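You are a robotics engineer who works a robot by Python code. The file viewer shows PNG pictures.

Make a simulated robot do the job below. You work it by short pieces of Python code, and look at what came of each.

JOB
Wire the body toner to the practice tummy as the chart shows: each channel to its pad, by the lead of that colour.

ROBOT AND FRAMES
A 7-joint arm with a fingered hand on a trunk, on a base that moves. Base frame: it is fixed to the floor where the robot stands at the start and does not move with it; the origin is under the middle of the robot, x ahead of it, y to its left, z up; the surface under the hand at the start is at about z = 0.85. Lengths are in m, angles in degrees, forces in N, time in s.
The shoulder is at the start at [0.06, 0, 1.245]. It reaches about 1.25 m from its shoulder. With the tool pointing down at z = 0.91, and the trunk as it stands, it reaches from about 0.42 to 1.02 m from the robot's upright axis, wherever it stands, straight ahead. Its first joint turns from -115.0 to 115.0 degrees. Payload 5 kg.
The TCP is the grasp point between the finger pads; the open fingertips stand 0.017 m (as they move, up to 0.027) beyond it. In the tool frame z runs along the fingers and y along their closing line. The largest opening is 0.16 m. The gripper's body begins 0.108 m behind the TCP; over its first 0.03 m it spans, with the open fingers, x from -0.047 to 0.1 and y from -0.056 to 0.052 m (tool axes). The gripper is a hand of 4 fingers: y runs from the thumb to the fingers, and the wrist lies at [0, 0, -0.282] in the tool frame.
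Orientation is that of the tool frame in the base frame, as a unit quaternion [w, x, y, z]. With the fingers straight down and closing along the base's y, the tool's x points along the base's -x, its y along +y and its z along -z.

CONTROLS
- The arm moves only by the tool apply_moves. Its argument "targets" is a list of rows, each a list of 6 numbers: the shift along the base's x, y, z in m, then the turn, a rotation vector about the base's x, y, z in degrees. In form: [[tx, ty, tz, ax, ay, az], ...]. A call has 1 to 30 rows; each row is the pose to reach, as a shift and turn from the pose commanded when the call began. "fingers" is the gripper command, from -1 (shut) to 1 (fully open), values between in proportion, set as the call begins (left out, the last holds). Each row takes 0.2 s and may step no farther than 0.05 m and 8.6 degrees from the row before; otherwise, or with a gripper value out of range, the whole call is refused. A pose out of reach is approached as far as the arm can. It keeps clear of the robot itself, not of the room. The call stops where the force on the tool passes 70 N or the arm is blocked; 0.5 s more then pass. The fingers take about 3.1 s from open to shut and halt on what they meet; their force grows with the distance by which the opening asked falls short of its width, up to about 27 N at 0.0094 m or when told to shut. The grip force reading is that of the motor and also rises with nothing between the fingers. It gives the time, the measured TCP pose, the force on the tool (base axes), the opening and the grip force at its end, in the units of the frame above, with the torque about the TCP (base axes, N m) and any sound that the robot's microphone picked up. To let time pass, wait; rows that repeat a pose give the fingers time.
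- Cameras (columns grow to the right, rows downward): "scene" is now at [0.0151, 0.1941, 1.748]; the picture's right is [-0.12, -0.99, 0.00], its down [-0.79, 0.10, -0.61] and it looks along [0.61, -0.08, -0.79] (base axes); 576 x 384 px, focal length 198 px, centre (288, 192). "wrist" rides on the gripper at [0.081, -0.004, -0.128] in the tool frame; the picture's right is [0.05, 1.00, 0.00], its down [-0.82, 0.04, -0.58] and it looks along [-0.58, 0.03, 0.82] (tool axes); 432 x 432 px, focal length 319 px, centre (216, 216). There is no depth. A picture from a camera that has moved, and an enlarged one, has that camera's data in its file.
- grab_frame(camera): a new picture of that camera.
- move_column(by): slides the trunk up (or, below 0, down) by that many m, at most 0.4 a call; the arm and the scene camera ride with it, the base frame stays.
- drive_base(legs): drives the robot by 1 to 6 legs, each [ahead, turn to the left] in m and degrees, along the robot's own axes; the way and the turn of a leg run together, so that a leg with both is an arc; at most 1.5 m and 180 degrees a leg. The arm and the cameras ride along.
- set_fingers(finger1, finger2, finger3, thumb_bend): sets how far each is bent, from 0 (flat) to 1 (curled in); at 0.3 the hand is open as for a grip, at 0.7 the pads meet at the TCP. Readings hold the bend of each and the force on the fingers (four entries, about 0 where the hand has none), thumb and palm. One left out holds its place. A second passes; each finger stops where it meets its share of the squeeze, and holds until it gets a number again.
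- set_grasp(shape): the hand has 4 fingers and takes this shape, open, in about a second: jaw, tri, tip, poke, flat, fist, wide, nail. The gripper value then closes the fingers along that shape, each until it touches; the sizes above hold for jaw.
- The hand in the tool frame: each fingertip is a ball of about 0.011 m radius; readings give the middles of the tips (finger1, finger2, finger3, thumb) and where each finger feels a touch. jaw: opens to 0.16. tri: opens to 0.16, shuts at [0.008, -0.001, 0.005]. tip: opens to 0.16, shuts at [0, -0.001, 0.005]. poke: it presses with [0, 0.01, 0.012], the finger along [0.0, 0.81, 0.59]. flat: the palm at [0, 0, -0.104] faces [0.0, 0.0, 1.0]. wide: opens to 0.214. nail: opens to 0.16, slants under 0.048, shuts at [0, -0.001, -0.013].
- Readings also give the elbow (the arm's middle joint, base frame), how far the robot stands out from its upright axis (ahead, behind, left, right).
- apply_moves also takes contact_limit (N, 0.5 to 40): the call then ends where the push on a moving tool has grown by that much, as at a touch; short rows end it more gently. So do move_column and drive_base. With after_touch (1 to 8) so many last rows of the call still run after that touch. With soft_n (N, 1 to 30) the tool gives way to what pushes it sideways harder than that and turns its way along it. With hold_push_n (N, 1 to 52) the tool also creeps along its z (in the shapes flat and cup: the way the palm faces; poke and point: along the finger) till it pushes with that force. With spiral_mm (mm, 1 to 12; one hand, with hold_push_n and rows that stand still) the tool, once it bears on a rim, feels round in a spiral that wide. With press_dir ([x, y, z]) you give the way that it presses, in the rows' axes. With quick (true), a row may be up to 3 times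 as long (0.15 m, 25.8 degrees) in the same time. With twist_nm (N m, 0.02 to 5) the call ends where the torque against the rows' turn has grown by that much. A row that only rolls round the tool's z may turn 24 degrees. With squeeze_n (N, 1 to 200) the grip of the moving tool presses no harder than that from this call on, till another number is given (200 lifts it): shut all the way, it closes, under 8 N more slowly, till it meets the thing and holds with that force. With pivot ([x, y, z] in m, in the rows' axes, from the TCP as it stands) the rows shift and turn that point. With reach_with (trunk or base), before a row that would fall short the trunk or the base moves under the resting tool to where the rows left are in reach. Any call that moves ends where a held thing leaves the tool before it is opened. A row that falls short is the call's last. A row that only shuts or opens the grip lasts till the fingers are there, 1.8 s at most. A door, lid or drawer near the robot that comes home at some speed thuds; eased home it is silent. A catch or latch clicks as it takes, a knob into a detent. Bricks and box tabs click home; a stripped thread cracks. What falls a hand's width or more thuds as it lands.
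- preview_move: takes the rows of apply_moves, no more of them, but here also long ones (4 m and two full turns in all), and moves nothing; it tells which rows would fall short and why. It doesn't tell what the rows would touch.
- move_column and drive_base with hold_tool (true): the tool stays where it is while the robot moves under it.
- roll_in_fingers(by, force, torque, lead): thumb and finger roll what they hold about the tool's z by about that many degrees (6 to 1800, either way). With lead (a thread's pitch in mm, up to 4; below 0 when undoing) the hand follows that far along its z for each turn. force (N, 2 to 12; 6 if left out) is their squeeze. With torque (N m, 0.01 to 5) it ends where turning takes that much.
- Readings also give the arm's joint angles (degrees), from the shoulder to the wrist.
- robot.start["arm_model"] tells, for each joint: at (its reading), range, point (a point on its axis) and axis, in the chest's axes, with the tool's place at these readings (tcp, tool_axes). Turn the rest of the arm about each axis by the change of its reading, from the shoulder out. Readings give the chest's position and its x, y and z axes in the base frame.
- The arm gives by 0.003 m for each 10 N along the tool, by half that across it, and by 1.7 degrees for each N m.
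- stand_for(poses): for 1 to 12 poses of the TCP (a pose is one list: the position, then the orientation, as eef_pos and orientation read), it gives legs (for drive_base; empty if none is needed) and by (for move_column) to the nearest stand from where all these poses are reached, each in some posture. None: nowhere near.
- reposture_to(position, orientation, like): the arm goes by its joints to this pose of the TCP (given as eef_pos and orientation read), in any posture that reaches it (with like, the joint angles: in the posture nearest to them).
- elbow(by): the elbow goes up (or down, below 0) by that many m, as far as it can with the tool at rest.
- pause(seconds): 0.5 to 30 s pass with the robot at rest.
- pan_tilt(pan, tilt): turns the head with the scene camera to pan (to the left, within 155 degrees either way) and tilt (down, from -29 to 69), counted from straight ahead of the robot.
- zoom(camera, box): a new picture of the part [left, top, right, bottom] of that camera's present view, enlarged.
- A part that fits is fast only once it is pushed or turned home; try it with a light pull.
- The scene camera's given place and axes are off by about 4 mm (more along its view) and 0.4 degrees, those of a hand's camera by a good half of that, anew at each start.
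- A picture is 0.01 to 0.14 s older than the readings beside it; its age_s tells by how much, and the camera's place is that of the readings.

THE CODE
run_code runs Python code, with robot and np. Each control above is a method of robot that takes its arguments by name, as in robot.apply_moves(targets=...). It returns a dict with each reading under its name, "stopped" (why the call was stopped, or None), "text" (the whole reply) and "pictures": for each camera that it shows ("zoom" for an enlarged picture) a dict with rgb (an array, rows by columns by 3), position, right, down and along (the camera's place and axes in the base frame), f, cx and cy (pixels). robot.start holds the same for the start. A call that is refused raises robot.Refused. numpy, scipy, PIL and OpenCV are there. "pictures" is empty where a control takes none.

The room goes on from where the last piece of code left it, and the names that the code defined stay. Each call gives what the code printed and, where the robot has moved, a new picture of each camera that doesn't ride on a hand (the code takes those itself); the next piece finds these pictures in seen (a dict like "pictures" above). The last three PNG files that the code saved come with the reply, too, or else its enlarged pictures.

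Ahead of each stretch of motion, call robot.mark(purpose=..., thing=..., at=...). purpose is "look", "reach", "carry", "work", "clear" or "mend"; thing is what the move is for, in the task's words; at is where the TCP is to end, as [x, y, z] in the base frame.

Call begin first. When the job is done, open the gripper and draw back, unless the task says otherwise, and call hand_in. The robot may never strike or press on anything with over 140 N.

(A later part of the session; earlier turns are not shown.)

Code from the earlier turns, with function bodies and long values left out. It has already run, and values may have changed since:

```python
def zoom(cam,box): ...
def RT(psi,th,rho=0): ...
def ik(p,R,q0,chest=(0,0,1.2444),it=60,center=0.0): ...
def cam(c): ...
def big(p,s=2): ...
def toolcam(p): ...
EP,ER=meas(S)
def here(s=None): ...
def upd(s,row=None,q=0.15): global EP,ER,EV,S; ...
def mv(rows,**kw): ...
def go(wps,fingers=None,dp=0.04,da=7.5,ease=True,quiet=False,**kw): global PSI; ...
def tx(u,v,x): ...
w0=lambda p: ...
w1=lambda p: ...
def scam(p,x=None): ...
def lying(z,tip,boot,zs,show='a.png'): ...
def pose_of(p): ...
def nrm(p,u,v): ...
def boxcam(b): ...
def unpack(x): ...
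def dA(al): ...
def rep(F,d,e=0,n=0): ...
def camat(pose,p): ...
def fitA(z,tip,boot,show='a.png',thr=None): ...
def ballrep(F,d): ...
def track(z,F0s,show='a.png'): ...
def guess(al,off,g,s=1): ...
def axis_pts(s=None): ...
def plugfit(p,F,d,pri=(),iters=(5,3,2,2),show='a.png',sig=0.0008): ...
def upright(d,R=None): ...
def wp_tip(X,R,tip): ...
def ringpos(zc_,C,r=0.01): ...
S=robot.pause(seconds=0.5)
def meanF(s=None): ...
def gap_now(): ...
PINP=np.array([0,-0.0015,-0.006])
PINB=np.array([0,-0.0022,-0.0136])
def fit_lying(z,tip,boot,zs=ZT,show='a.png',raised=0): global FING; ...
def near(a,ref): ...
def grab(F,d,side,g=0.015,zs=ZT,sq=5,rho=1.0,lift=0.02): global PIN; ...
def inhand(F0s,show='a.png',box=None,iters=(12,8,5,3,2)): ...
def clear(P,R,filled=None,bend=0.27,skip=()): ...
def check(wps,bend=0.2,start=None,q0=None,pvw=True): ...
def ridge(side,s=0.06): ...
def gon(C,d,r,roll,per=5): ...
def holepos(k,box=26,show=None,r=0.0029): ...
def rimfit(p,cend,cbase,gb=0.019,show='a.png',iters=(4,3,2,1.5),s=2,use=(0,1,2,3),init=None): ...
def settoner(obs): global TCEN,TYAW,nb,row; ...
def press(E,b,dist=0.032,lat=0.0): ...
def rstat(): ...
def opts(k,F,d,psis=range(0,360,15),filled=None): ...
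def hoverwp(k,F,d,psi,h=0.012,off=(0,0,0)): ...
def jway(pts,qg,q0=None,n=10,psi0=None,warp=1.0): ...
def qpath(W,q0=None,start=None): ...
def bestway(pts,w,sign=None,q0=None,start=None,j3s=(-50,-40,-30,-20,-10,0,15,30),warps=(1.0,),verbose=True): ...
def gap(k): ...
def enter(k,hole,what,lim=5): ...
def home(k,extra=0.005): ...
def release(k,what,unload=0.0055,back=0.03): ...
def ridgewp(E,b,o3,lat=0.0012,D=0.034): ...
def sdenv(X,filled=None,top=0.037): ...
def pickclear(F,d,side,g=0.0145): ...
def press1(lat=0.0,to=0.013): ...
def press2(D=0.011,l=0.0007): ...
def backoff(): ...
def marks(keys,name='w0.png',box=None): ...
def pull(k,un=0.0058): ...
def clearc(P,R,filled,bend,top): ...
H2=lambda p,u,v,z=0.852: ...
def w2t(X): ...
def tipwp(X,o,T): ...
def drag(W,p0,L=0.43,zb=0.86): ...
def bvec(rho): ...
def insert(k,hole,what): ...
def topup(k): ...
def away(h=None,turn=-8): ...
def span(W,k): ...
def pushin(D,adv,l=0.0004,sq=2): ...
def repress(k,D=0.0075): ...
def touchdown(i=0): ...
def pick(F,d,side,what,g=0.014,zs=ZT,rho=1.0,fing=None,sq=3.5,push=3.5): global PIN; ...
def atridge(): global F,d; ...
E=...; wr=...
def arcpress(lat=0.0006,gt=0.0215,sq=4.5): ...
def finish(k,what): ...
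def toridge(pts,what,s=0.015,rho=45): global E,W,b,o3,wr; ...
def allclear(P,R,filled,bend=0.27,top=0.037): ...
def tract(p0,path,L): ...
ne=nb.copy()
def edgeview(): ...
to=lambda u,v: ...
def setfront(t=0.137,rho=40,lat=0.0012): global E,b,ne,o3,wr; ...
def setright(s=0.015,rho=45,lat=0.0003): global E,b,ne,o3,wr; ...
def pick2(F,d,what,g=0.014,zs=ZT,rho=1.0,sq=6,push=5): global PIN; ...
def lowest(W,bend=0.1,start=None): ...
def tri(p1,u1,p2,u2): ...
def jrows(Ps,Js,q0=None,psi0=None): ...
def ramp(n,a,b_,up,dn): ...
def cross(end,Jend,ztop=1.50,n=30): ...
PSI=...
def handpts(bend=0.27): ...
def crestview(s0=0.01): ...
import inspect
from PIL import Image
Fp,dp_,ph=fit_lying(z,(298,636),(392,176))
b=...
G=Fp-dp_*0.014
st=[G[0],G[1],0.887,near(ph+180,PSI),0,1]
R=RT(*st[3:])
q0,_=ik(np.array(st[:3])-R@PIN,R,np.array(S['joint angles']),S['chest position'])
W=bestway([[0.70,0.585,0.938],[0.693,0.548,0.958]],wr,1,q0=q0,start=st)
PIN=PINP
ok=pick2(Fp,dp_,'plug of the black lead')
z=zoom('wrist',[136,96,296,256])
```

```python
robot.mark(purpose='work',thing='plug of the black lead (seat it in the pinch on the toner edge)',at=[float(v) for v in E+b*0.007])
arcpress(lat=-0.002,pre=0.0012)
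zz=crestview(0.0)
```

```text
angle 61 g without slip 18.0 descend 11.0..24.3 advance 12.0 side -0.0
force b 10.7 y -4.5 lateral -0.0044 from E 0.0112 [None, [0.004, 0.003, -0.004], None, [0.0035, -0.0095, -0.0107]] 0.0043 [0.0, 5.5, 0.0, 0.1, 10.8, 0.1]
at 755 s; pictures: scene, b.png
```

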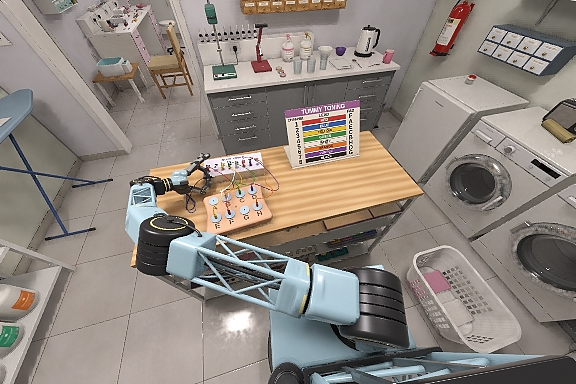

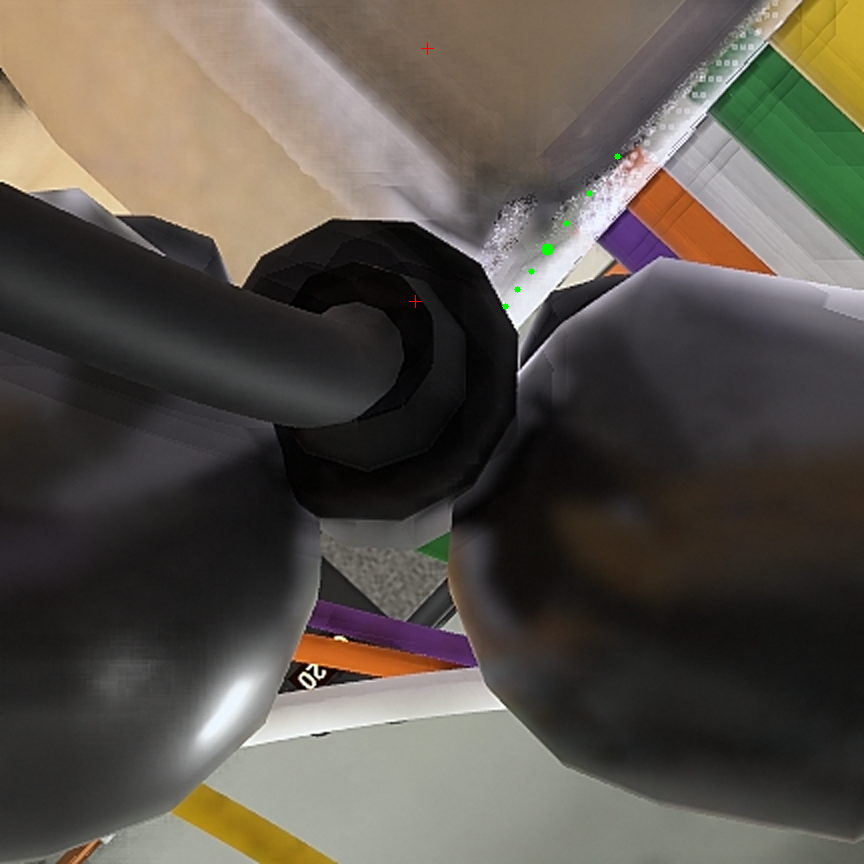

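```python
y=ER[:,1].copy()
mv([list(b*u+y*v) for u,v in ((0.001,-0.001),(0.0025,-0.0018),(0.004,-0.0018),(0.0055,-0.001),(0.0062,0.0003),(0.0062,0.0003),(0.0062,0.0003))]);upd(S);rstat()
zz=crestview(0.0)
```

```text
force b 2.3 y -2.6 lateral -0.0024 from E 0.0130 [None, [0.0021, 0.0032, -0.0064], None, [0.0053, -0.0089, -0.0113]] 0.0039 [0.0, 2.6, 0.0, 0.0, 5.8, 0.0]
at 756 s; pictures: scene, b.png
```

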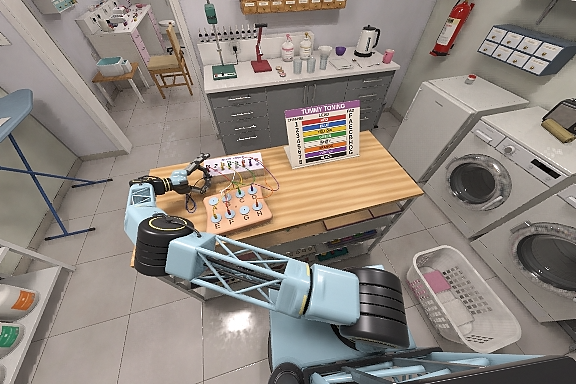

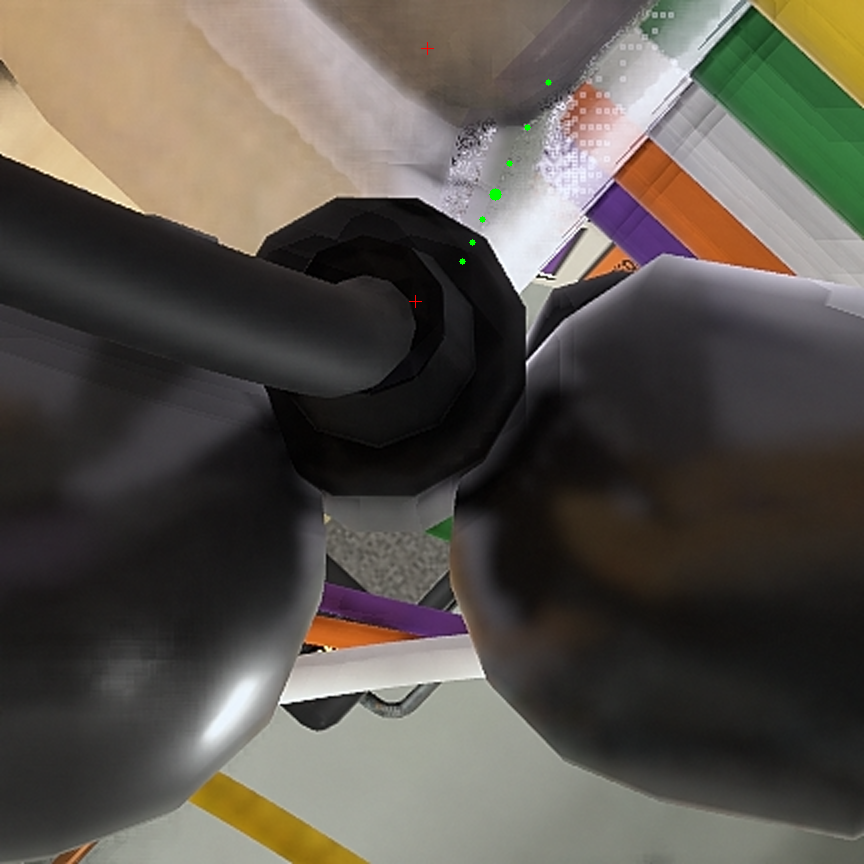

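```python
y=ER[:,1].copy()
mv([list(b*u+y*v) for u,v in ((0.001,-0.0008),(0.0022,-0.0008),(0.0034,-0.0002),(0.004,0.0006),(0.004,0.0006),(0.004,0.0006))]);upd(S);rstat()
zz=crestview(0.0)
```

```text
force b -0.2 y 0.3 lateral -0.0013 from E 0.0167 [None, [0.0021, 0.0037, -0.0044], None, [0.0033, -0.0071, -0.0049]] 0.0047 [0.0, 1.9, 0.0, 0.0, 2.1, 0.0]
at 758 s; pictures: scene, b.png
```

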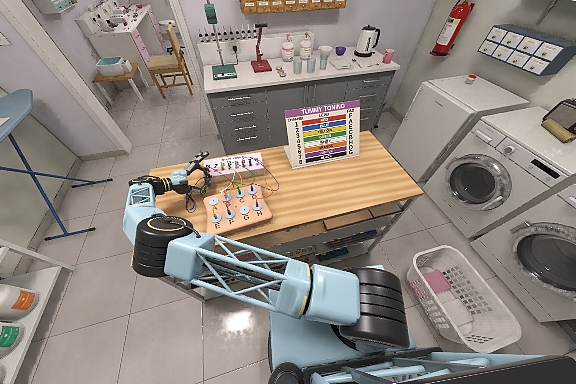

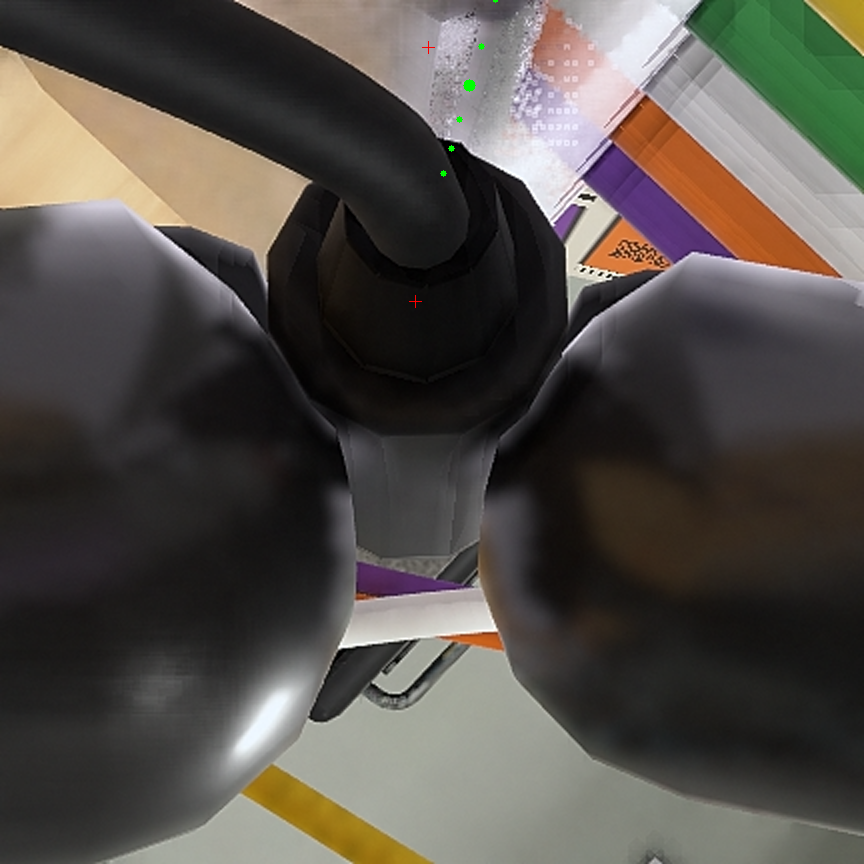

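```python
def pushin2(D,adv,l,sq=1.8):
    y=ER[:,1].copy()
    us=(0.04,0.12,0.25,0.38,0.5,0.62,0.73,0.83,0.92,1,1,1,1)
    mv([list(-b*D*u+ne*adv*u+y*l*min(1,(i+1)/2)) for i,u in enumerate(us)],fingers=-1,squeeze_n=sq);upd(S);rstat()
pushin2(0.0105,0.0025,0.0013)
zz=crestview(0.0)
```

```text
force b 9.7 y -4.1 lateral -0.0018 from E 0.0101 [None, [0.0015, 0.0031, -0.0102], None, [0.0014, -0.0077, -0.0119]] 0.006 [0.1, 3.3, 0.0, 0.1, 8.9, 0.1]
at 761 s; pictures: scene, b.png
```

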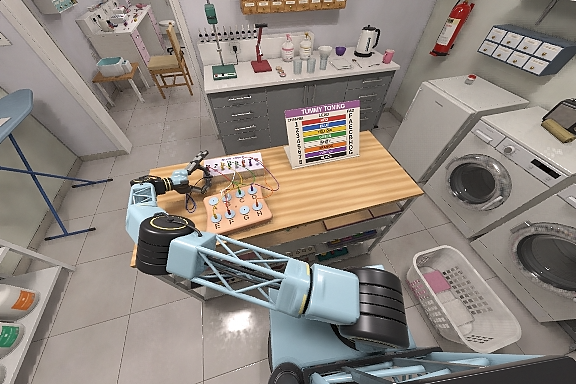

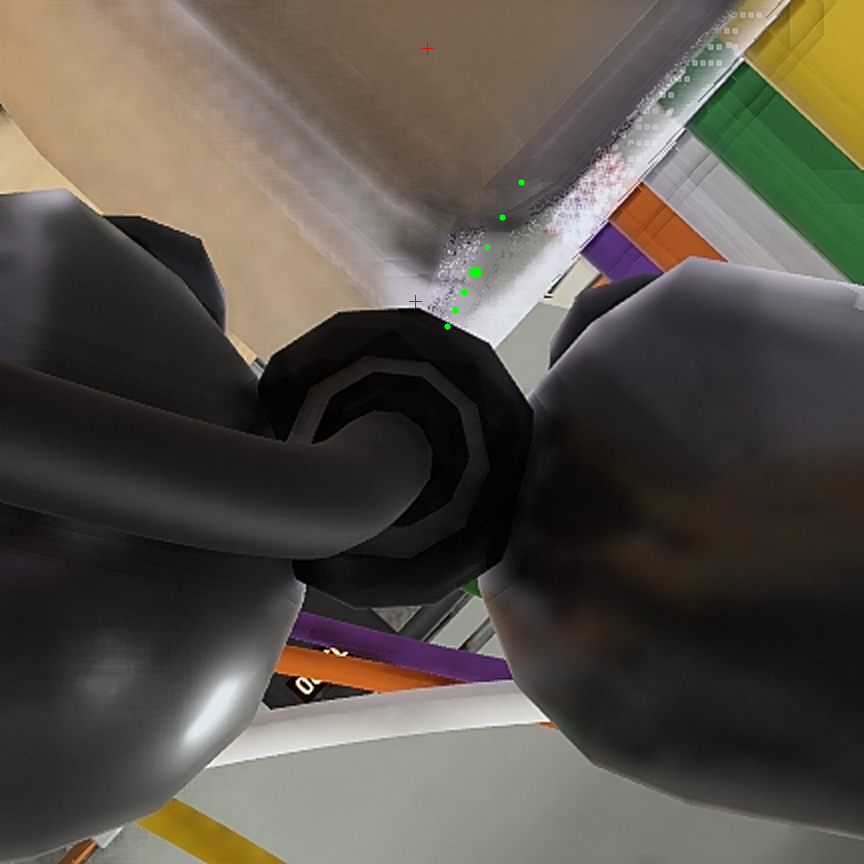

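```python
y=ER[:,1].copy()
mv([list(-b*0.0038*u+ne*0.0005*u+y*0.0018*v) for u,v in ((0.05,0.35),(0.15,0.7),(0.35,0.9),(0.55,1),(0.72,1),(0.87,1),(1,1),(1,1),(1,1),(1,1))],fingers=-1,squeeze_n=1.8);upd(S);rstat()
zz=crestview(0.0)
```

```text
force b 7.4 y -2.9 lateral 0.0000 from E 0.0061 [None, [-0.0006, 0.0043, -0.0115], None, [0.0053, -0.0094, -0.0047]] 0.0062 [0.0, 2.2, 0.0, 0.0, 8.4, 0.1]
at 763 s; pictures: scene, b.png
```

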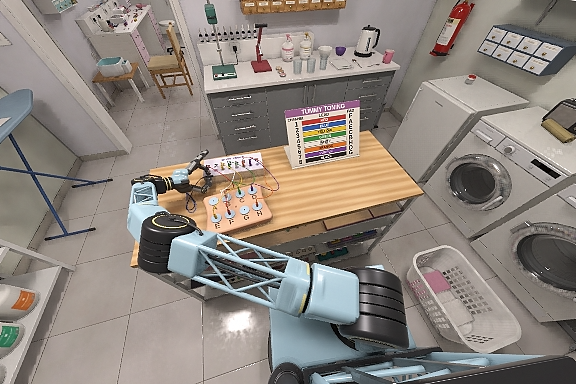

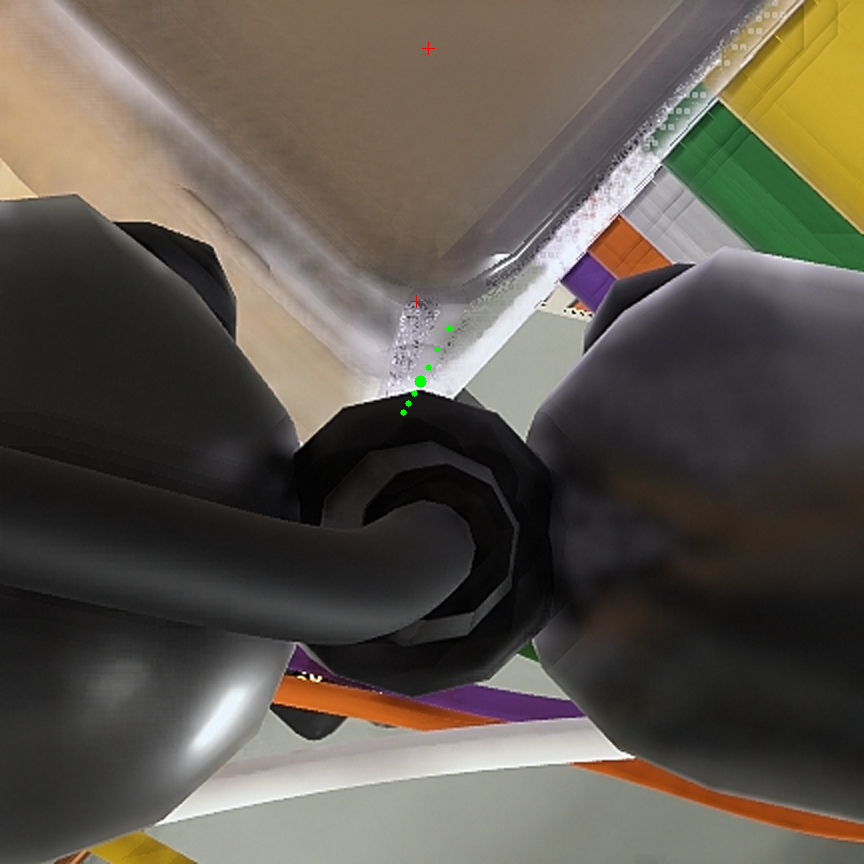

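```python
robot.mark(purpose='carry',thing='plug of the black lead',at=[float(v) for v in here()[:3]+b*0.024])
backoff()
zz=zoom('wrist',[176,166,256,246]); Image.fromarray(big(zz)).save('a.png')
z2=zoom('scene',[160,150,250,230]); Image.fromarray(big(z2,2)).save('c.png')
```

```text
force b -1.0 y -0.1 lateral 0.0024 from E 0.0271 [None, [-0.0007, 0.0042, -0.011], None, [-0.0012, -0.0078, -0.0109]] 0.0043 [0.0, 18.4, 0.1, 0.0, 18.6, 0.1]
at 765 s; pictures: scene, a.png, c.png
```

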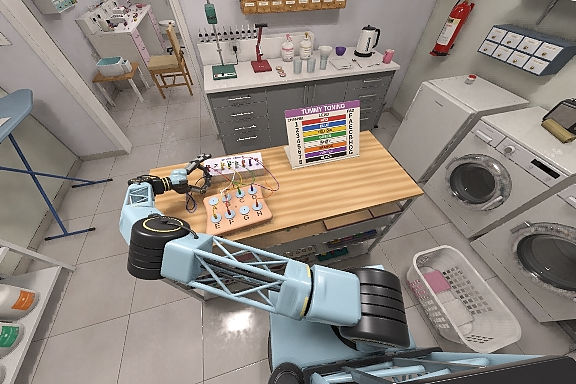

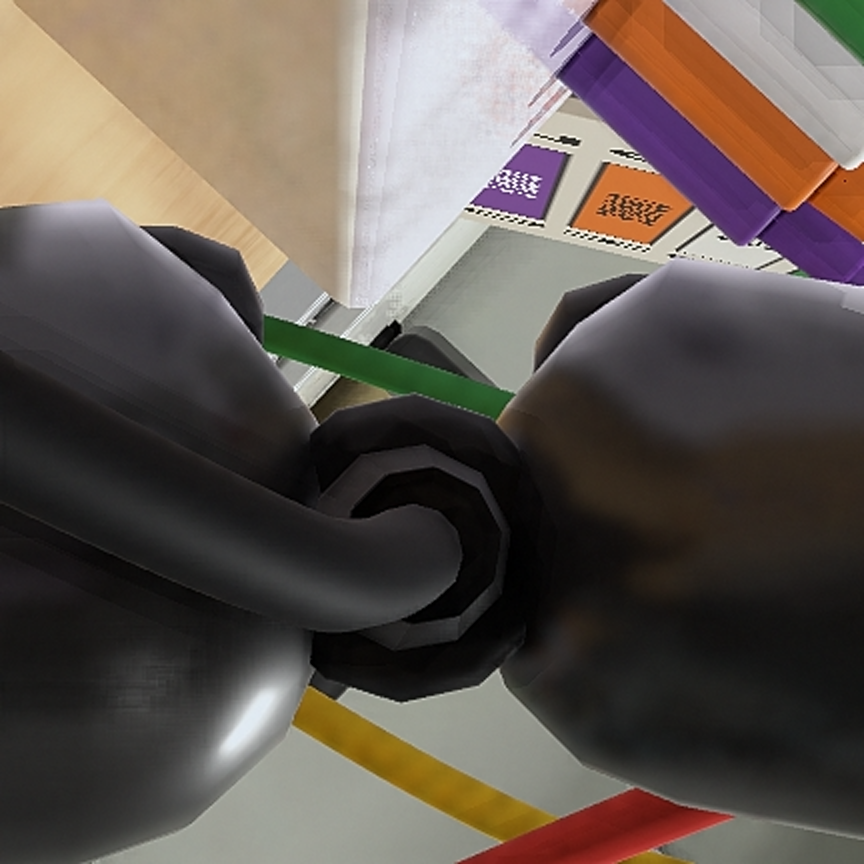

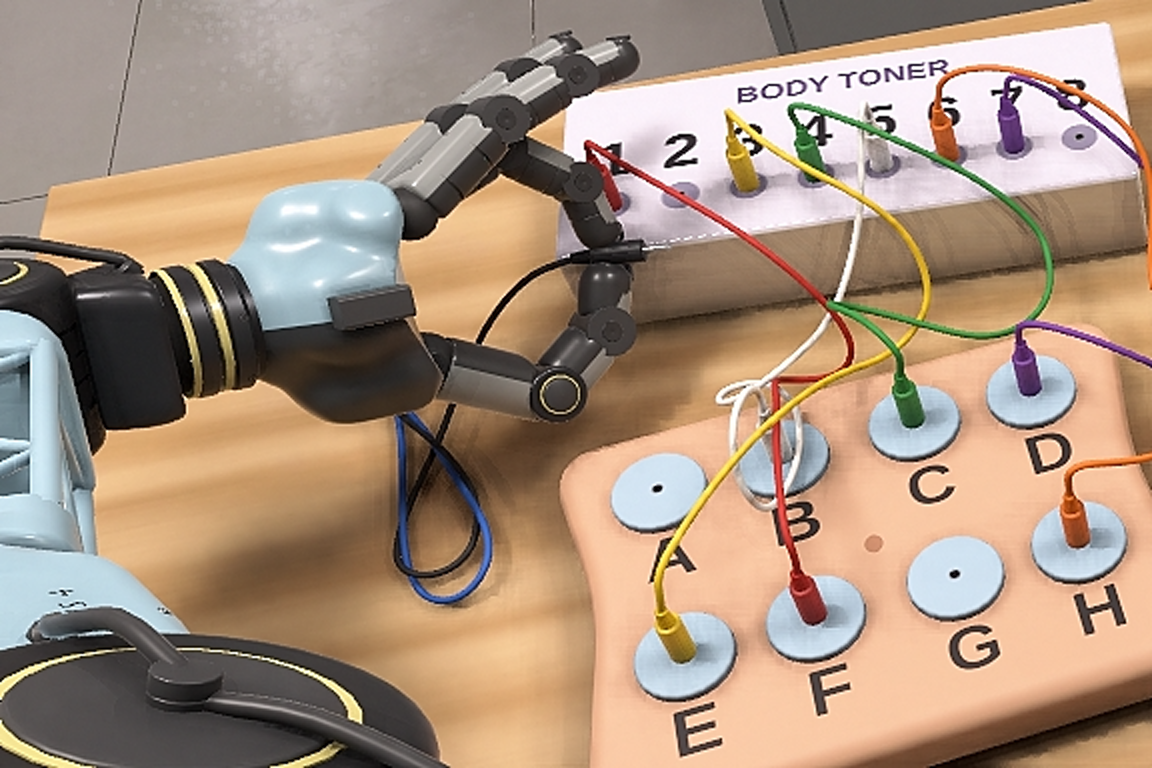

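```python
def bright(p,g=0.45):
    q=dict(p);q['rgb']=(255*(np.asarray(p['rgb']).astype(float)/255)**g).astype(np.uint8);return q
Image.fromarray(big(bright(zz))).save('b.png')
F,d=rimfit(toolcam(bright(zz)),(420,548),(408,548),gb=0.022,iters=(4,3,2,1.5,1.5))
opts('G',F,d);opts('8',F,d)
```

```text
score 61 radii [0.0028 0.004  0.006  0.006 ]
face [-0.0133 -0.0029  0.005 ] alpha 53.9 skew -1.8 tip [-0.0215 -0.0034  0.0163] err 0.00 n 0 axis z at x=0: -0.0132
   ball line: 22.9 mm behind the face, off axis 0.3 mm
   world dir [ 0.0502 -0.9986 -0.0156]
G 270:4(f3/tummy) 285:11(f3/tummy) 300:12(f3/tummy) 315:5(f3/tummy)
8 30:0(th/plug7) 45:7(th/plug7) 60:12(th/plug7) 75:5(f3/toner) 225:-1(f3/toner) 240:10(f3/plug6) 255:19(f2/plug7) 270:14(f3/tummy) 285:11(f3/tummy) 300:15(th/plug7) 315:8(th/plug7) 330:0(th/plug7)
at 765 s; pictures: b.png, a.png
```

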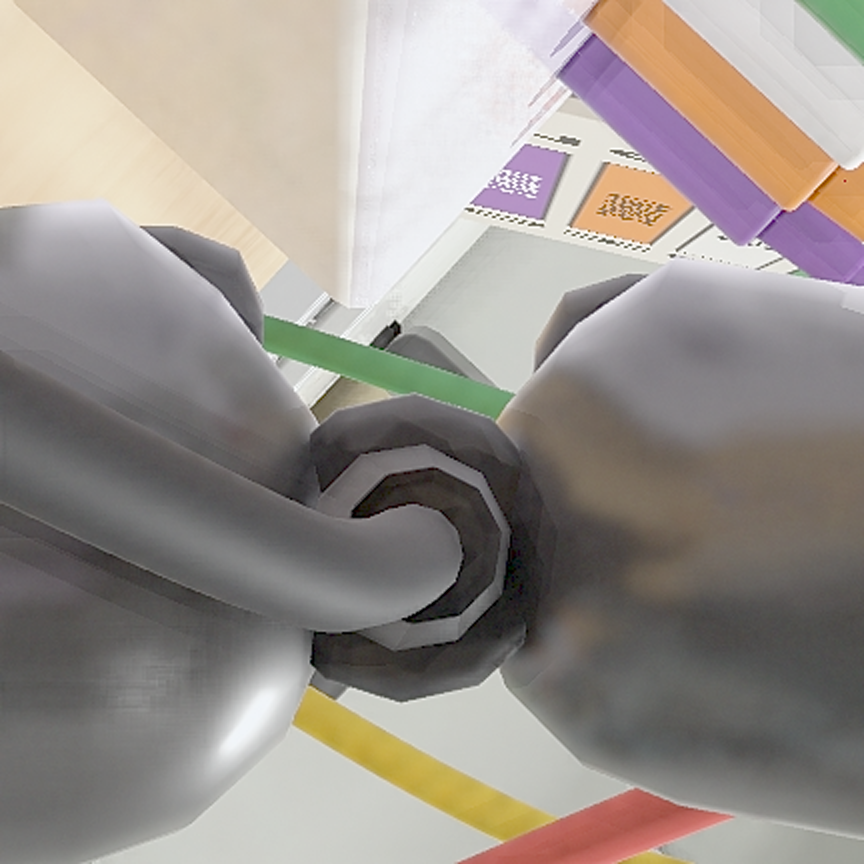

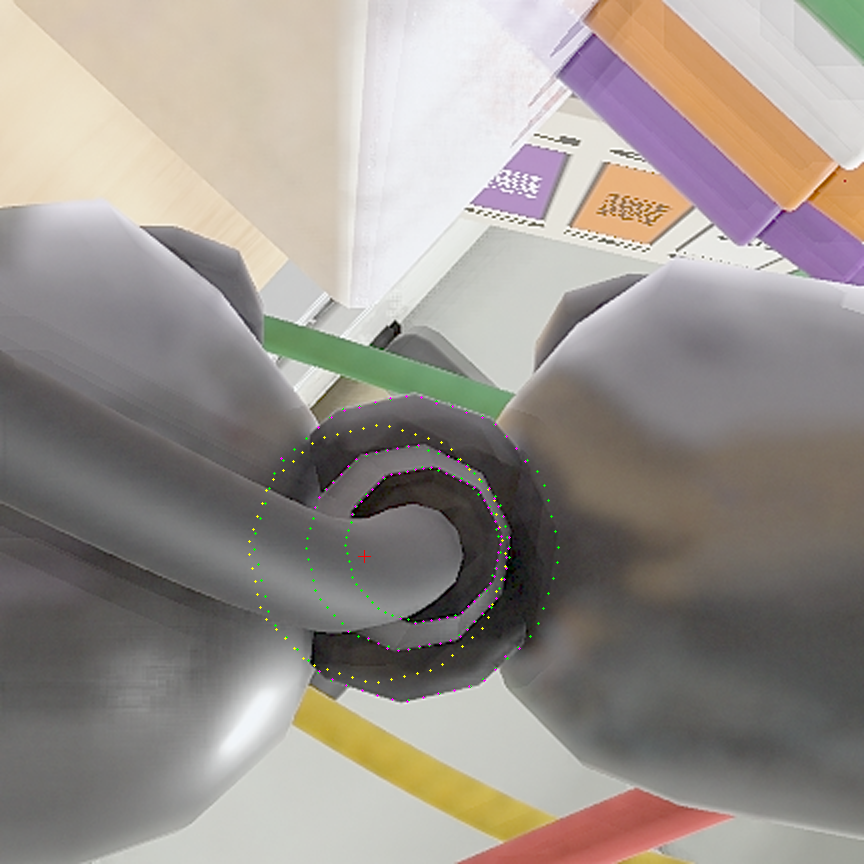

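```python
z2=zoom('scene',[160,175,205,225]); Image.fromarray(big(z2,2)).save('c.png')
w=cam('wrist'); Image.fromarray(big(w)).save('b.png')
```

```text
at 765 s; pictures: c.png, b.png
```

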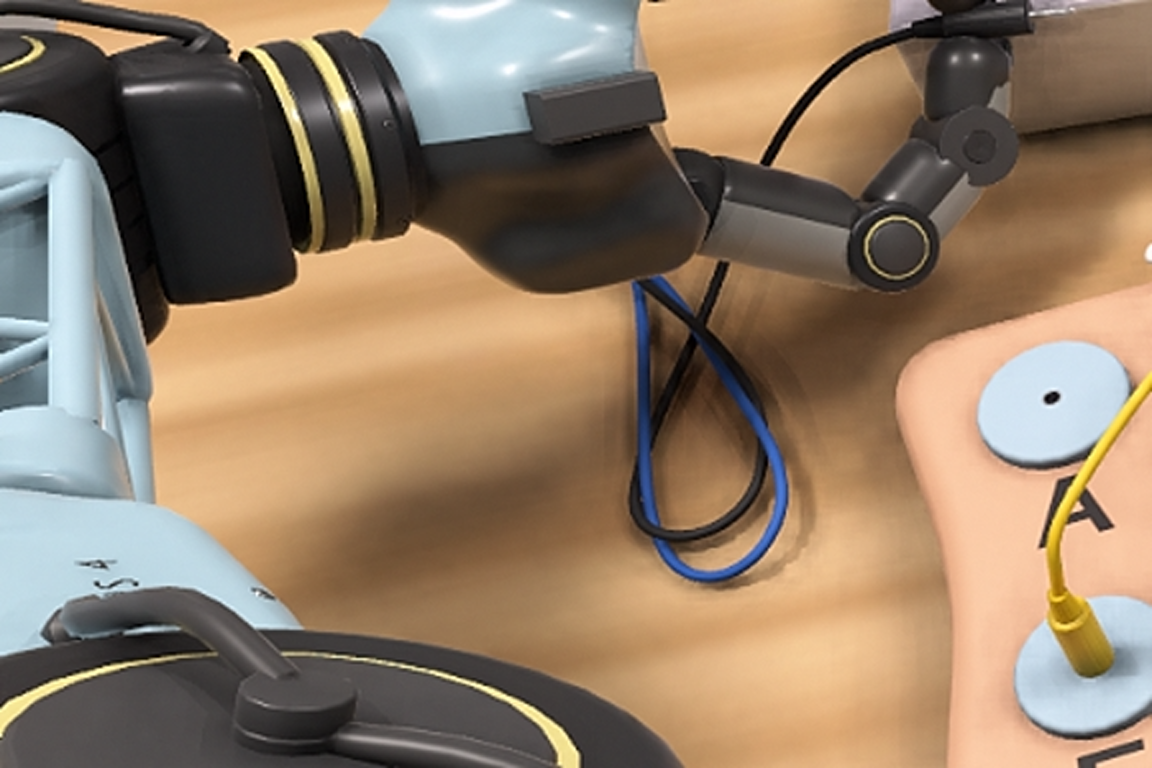

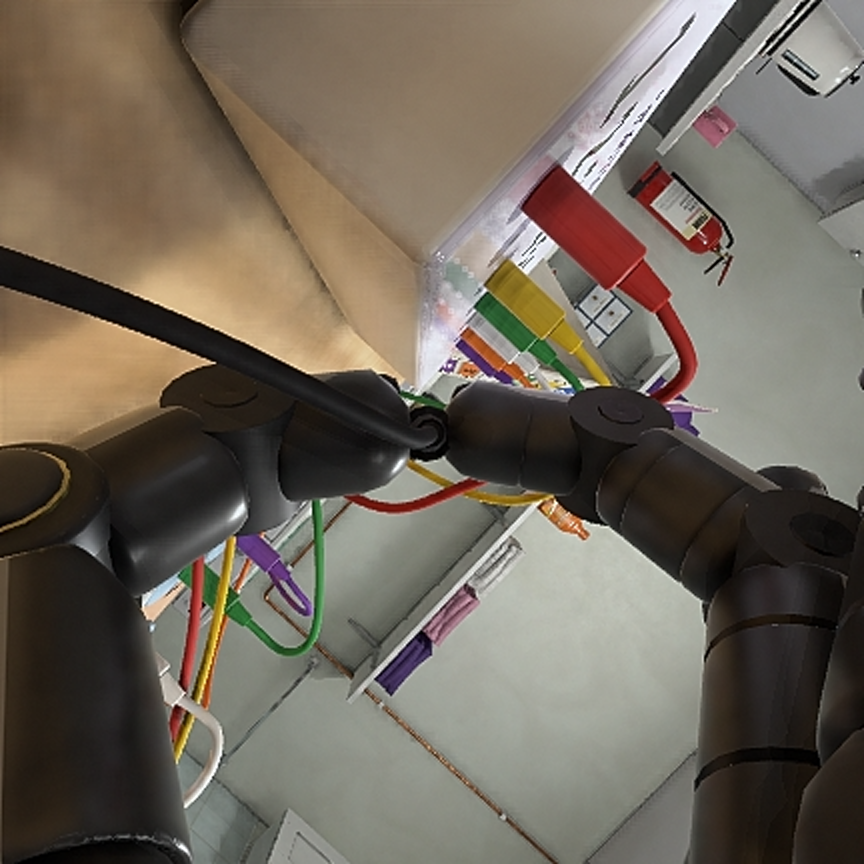

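```python
h=here();print(h)
w1=[0.61,0.645,1.08,55,30,0]
W=bestway([[0.682,0.56,0.975],[0.645,0.61,1.03]],w1,1)
print(check(W,bend=0.1));lowest(W)
```

```text
[  0.719    0.503    0.9305  94.6517 -54.6538  49.9276]
cost 363 aim [-81  43 -50  91  61  40  41] warp 1.0 ends [-59  34 -15  91  26  28  64] rows 12 max dq 7 psi 55
cost 363 aim [-75  39 -40  91  52  35  46] warp 1.0 ends [-59  34 -15  91  26  28  64] rows 12 max dq 6 psi 55
cost 363 aim [-69  37 -30  91  42  31  52] warp 1.0 ends [-59  34 -15  91  25  28  64] rows 12 max dq 6 psi 55
clear min (0.0278, 'f2/plug1') at row 1 of 12 end (0.1348, 'f3/plug1') | q end [-59  34 -15  91  26  28  64] max dq 7.0 ik err 0.0000 elbow [0.23 0.26 1.54]
[ 0.61   0.645  1.08  55.    30.     0.   ] 12 rows: every row is in reach
True
f1(0.71,0.61,0.989) th(0.68,0.52,0.901)
f1(0.80,0.54,1.003) th(0.66,0.55,0.925)
f1(0.79,0.55,1.012) th(0.65,0.58,0.951)
f1(0.78,0.57,1.025) th(0.63,0.60,0.982)
f3(0.73,0.53,1.032) th(0.63,0.62,1.014)
f3(0.71,0.55,1.042) th(0.61,0.64,1.049)
f3(0.69,0.56,1.050) th(0.59,0.66,1.068)
at 765 s; pictures: scene
```

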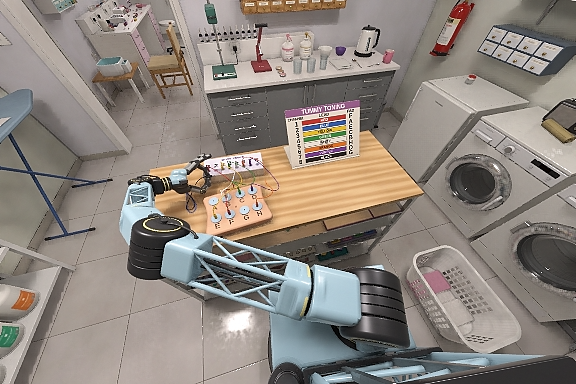

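```python
robot.mark(purpose='carry',thing='black lead (lift it out of the blue one)',at=[0.61,0.645,1.08])
go(W,dp=0.02)
print(S['opening'],S['finger forces'])
z2=zoom('scene',[130,140,230,230]); Image.fromarray(big(z2,2)).save('c.png')
w=cam('wrist'); Image.fromarray(big(w)).save('b.png')
```

```text
t=768.2 pinch [0.609  0.6447 1.0796] ang [55.  29.9  0.2] F [0.6, -0.8, 0.0] open 0.0043 grip 20.2 q [-60  34 -16  91  26  28  63] stopped: None
   > touch: [-, [-0.0009, 0.0047, -0.0109], -, [-0.0016, -0.0082, -0.0115]]
0.0043 [0.1, 18.5, 0.0, 0.1, 18.5, 0.0]
at 768 s; pictures: scene, c.png, b.png
```

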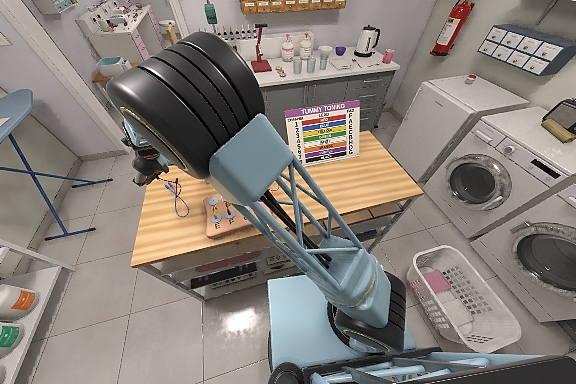

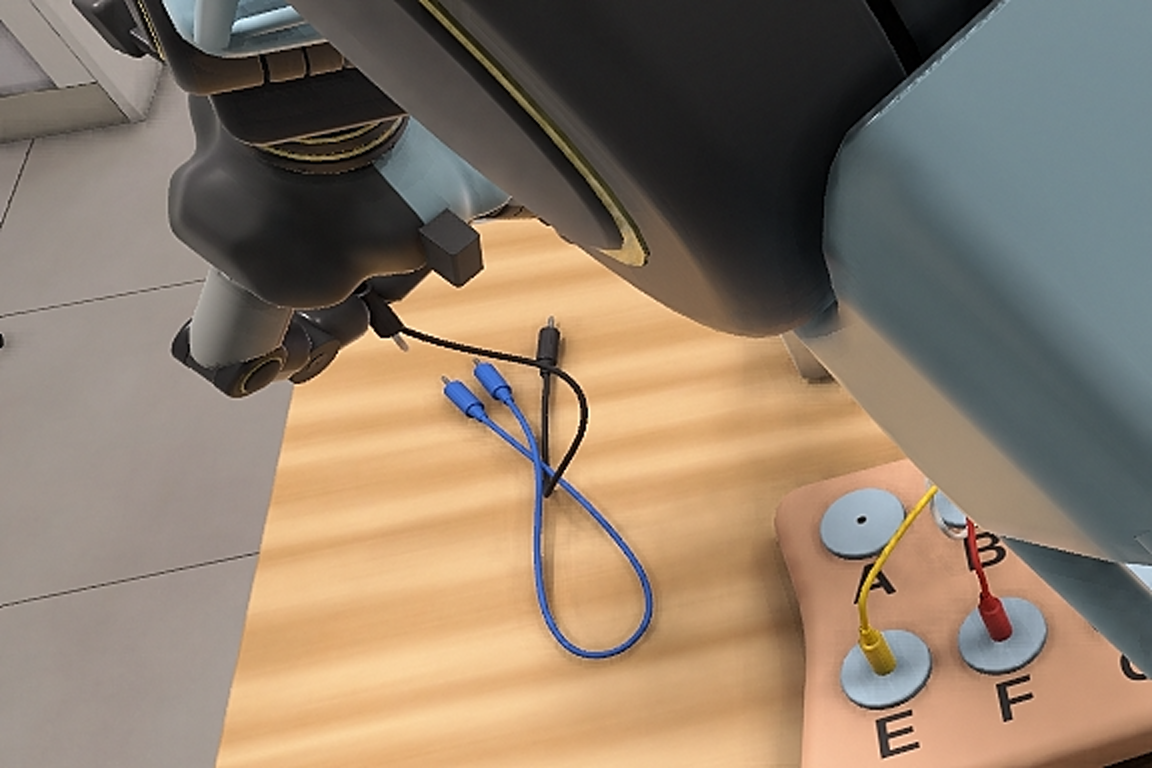

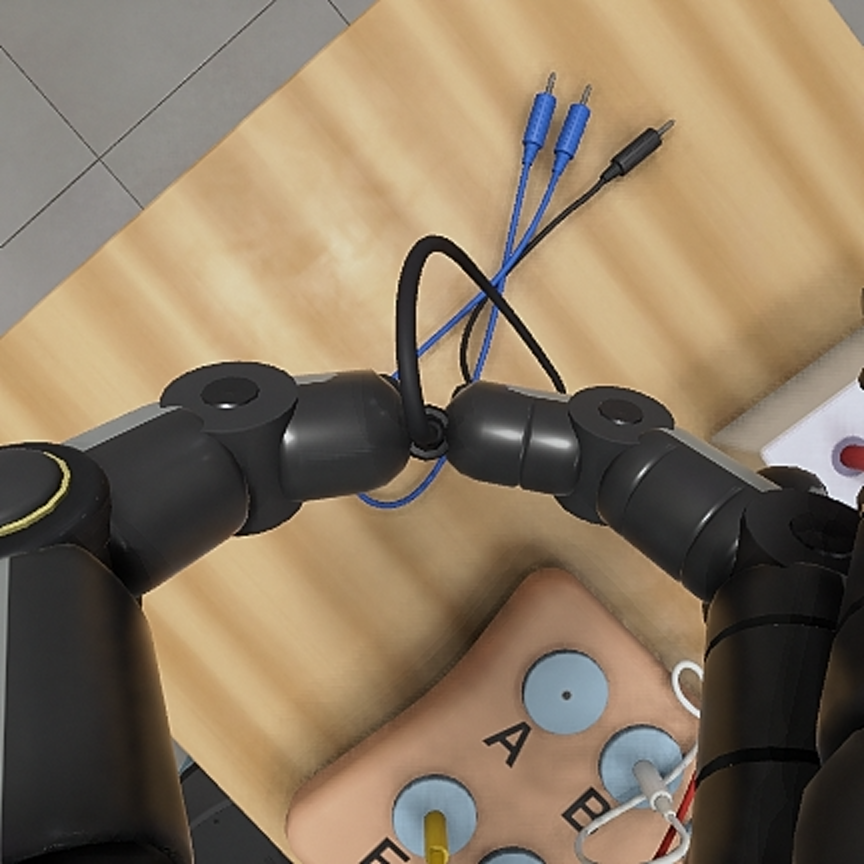

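```python
W=[[0.575,0.635,1.16,54,32,0],[0.535,0.615,1.25,52,35,0]]
print(check(W,bend=0.1))
robot.mark(purpose='carry',thing='black lead (draw it out from under the blue one)',at=[0.535,0.615,1.25])
go(W,dp=0.018)
print(S['opening'],S['finger forces'])
z2=zoom('scene',[130,140,230,230]); Image.fromarray(big(z2,2)).save('c.png')
w=cam('wrist'); Image.fromarray(big(w)).save('b.png')
```

```text
clear min (0.1691, 'f3/plug1') at row 1 of 5 end (0.3062, 'f3/plugB') | q end [-74  18 -26  97  16  33  78] max dq 4.0 ik err 0.0000 elbow [0.13 0.18 1.61]
[ 0.535  0.615  1.25  52.    35.     0.   ] 5 rows: every row is in reach
True
t=771.1 pinch [0.5347 0.6153 1.2503] ang [51.9 34.9 -0.1] F [0.7, 0.3, -0.9] open 0.0043 grip 20.9 q [-72  18 -25  97  16  33  78] stopped: None
   > touch: [-, [-0.0007, 0.0039, -0.0106], -, [-0.0014, -0.0082, -0.0115]]
0.0043 [0.0, 18.6, 0.0, 0.0, 18.4, 0.0]
at 772 s; pictures: scene, c.png, b.png
```

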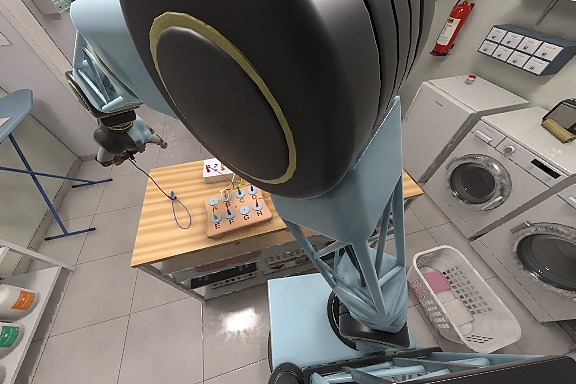

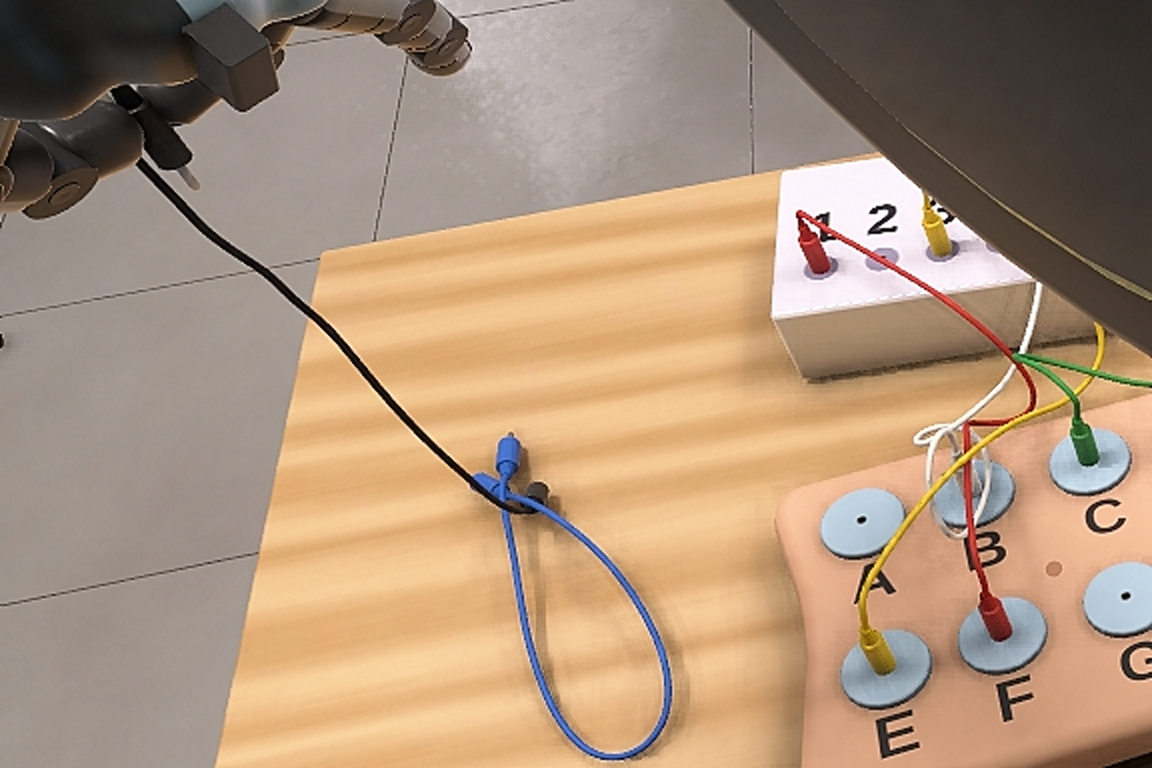

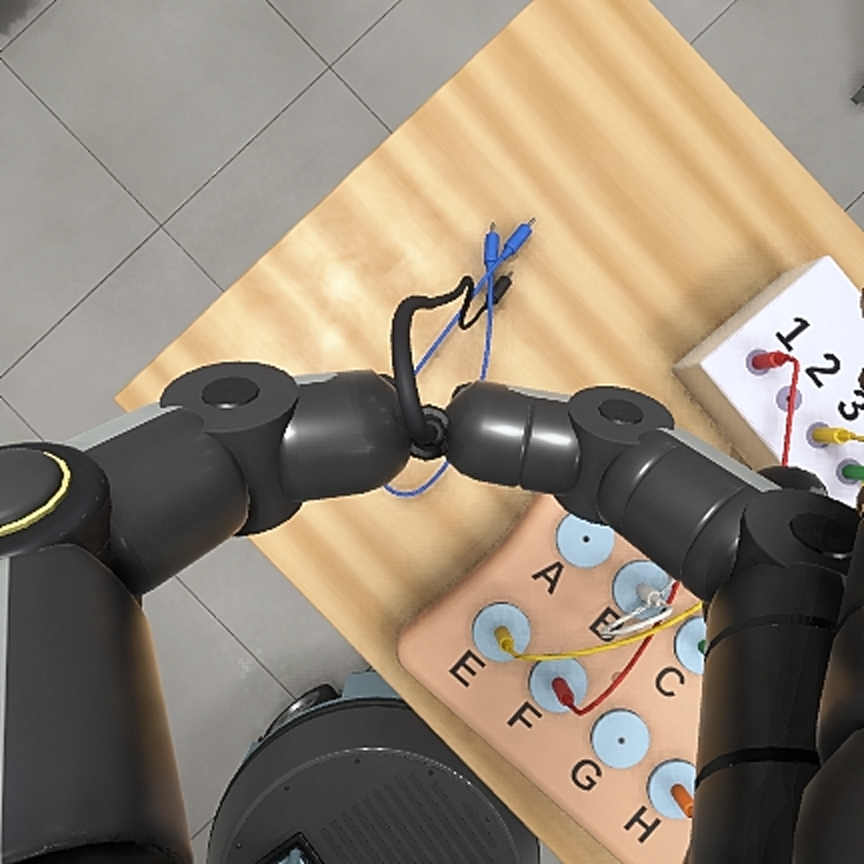

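```python
z2=zoom('scene',[162,185,192,210]); Image.fromarray(big(z2,2)).save('c.png')
z1=zoom('wrist',[205,100,285,180]); Image.fromarray(big(z1)).save('b.png')
```

```text
at 772 s; pictures: c.png, b.png
```

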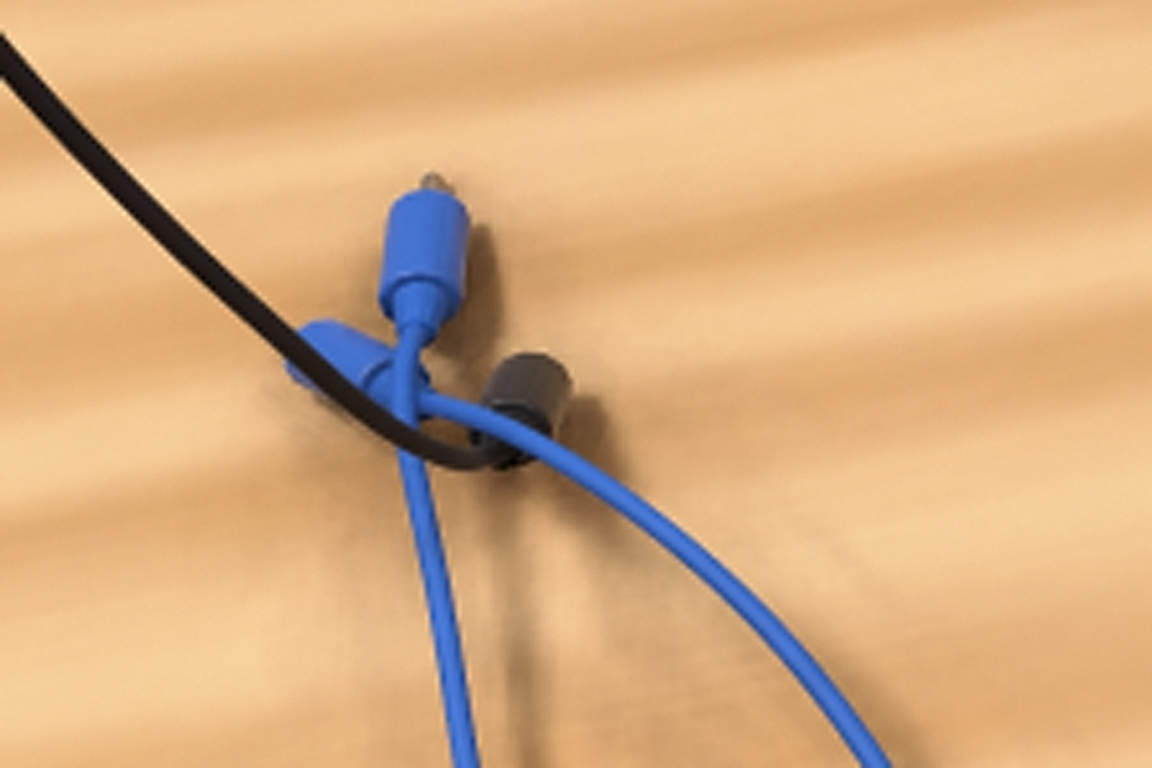

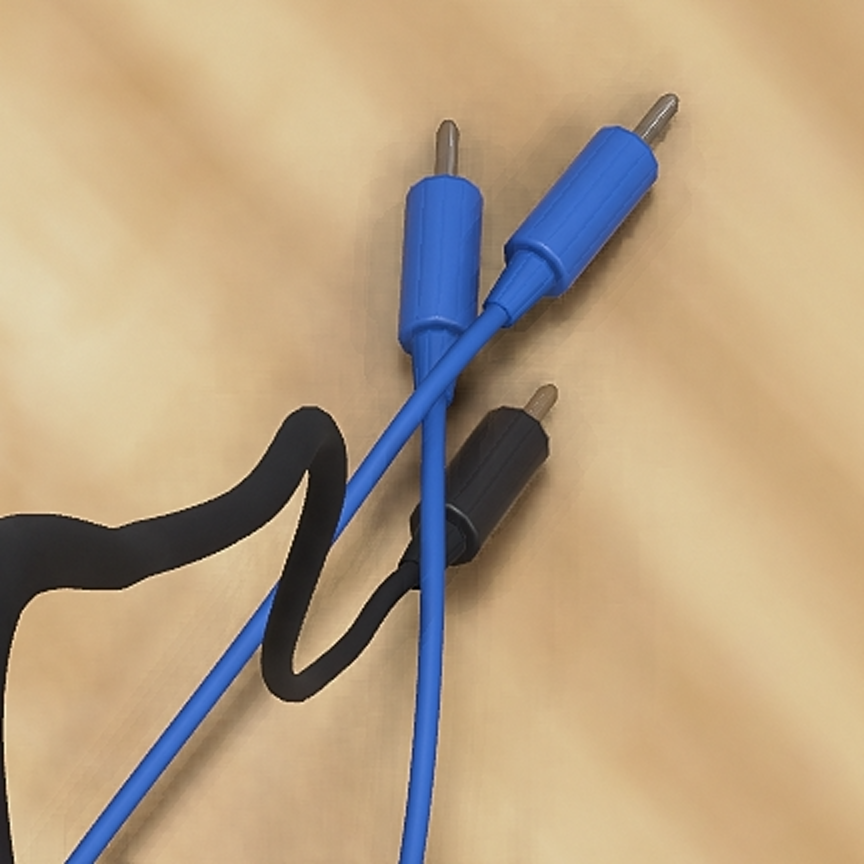

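```python
W=[[0.60,0.615,1.278,50,35,0],[0.665,0.595,1.315,48,35,0]]
print(check(W,bend=0.1))
robot.mark(purpose='carry',thing='black lead (lift its loose plug out of the blue loop)',at=[0.665,0.595,1.315])
go(W,dp=0.016)
print(S['opening'],S['finger forces'],S['text'][-200:])
z2=zoom('scene',[145,160,215,225]); Image.fromarray(big(z2,2)).save('c.png')
w=cam('wrist'); Image.fromarray(big(w)).save('b.png')
```

```text
clear min (0.3086, 'f3/plug1') at row 1 of 4 end (0.3351, 'f3/plug1') | q end [-61  25 -25  79  20  45  73] max dq 5.0 ik err 0.0000 elbow [0.19 0.2  1.58]
[ 0.665  0.595  1.315 48.    35.     0.   ] 4 rows: every row is in reach
True
t=775.1 pinch [0.6651 0.5942 1.3153] ang [48.2 34.9 -0.1] F [-0.4, 0.5, -0.3] open 0.0043 grip 20.0 q [-61  25 -26  79  21  45  72] stopped: None
   > touch: [-, [-0.0007, 0.0047, -0.0114], -, [-0.0006, -0.0077, -0.0126]]
0.0043 [0.0, 18.5, 0.1, 0.0, 18.4, 0.0] 0.0003, 0.0022, 0.2]
stands out: [0.783, 0.31, 0.644, 0.35]
chest position: [0.001, -0.0002, 1.1455]
chest axes: [[1.0, 0.0, 0.0], [0.0, 1.0, -0.0002], [0.0, 0.0002, 1.0]]
head pan, tilt: [-7.0, 52.2]
at 776 s; pictures: scene, c.png, b.png
```

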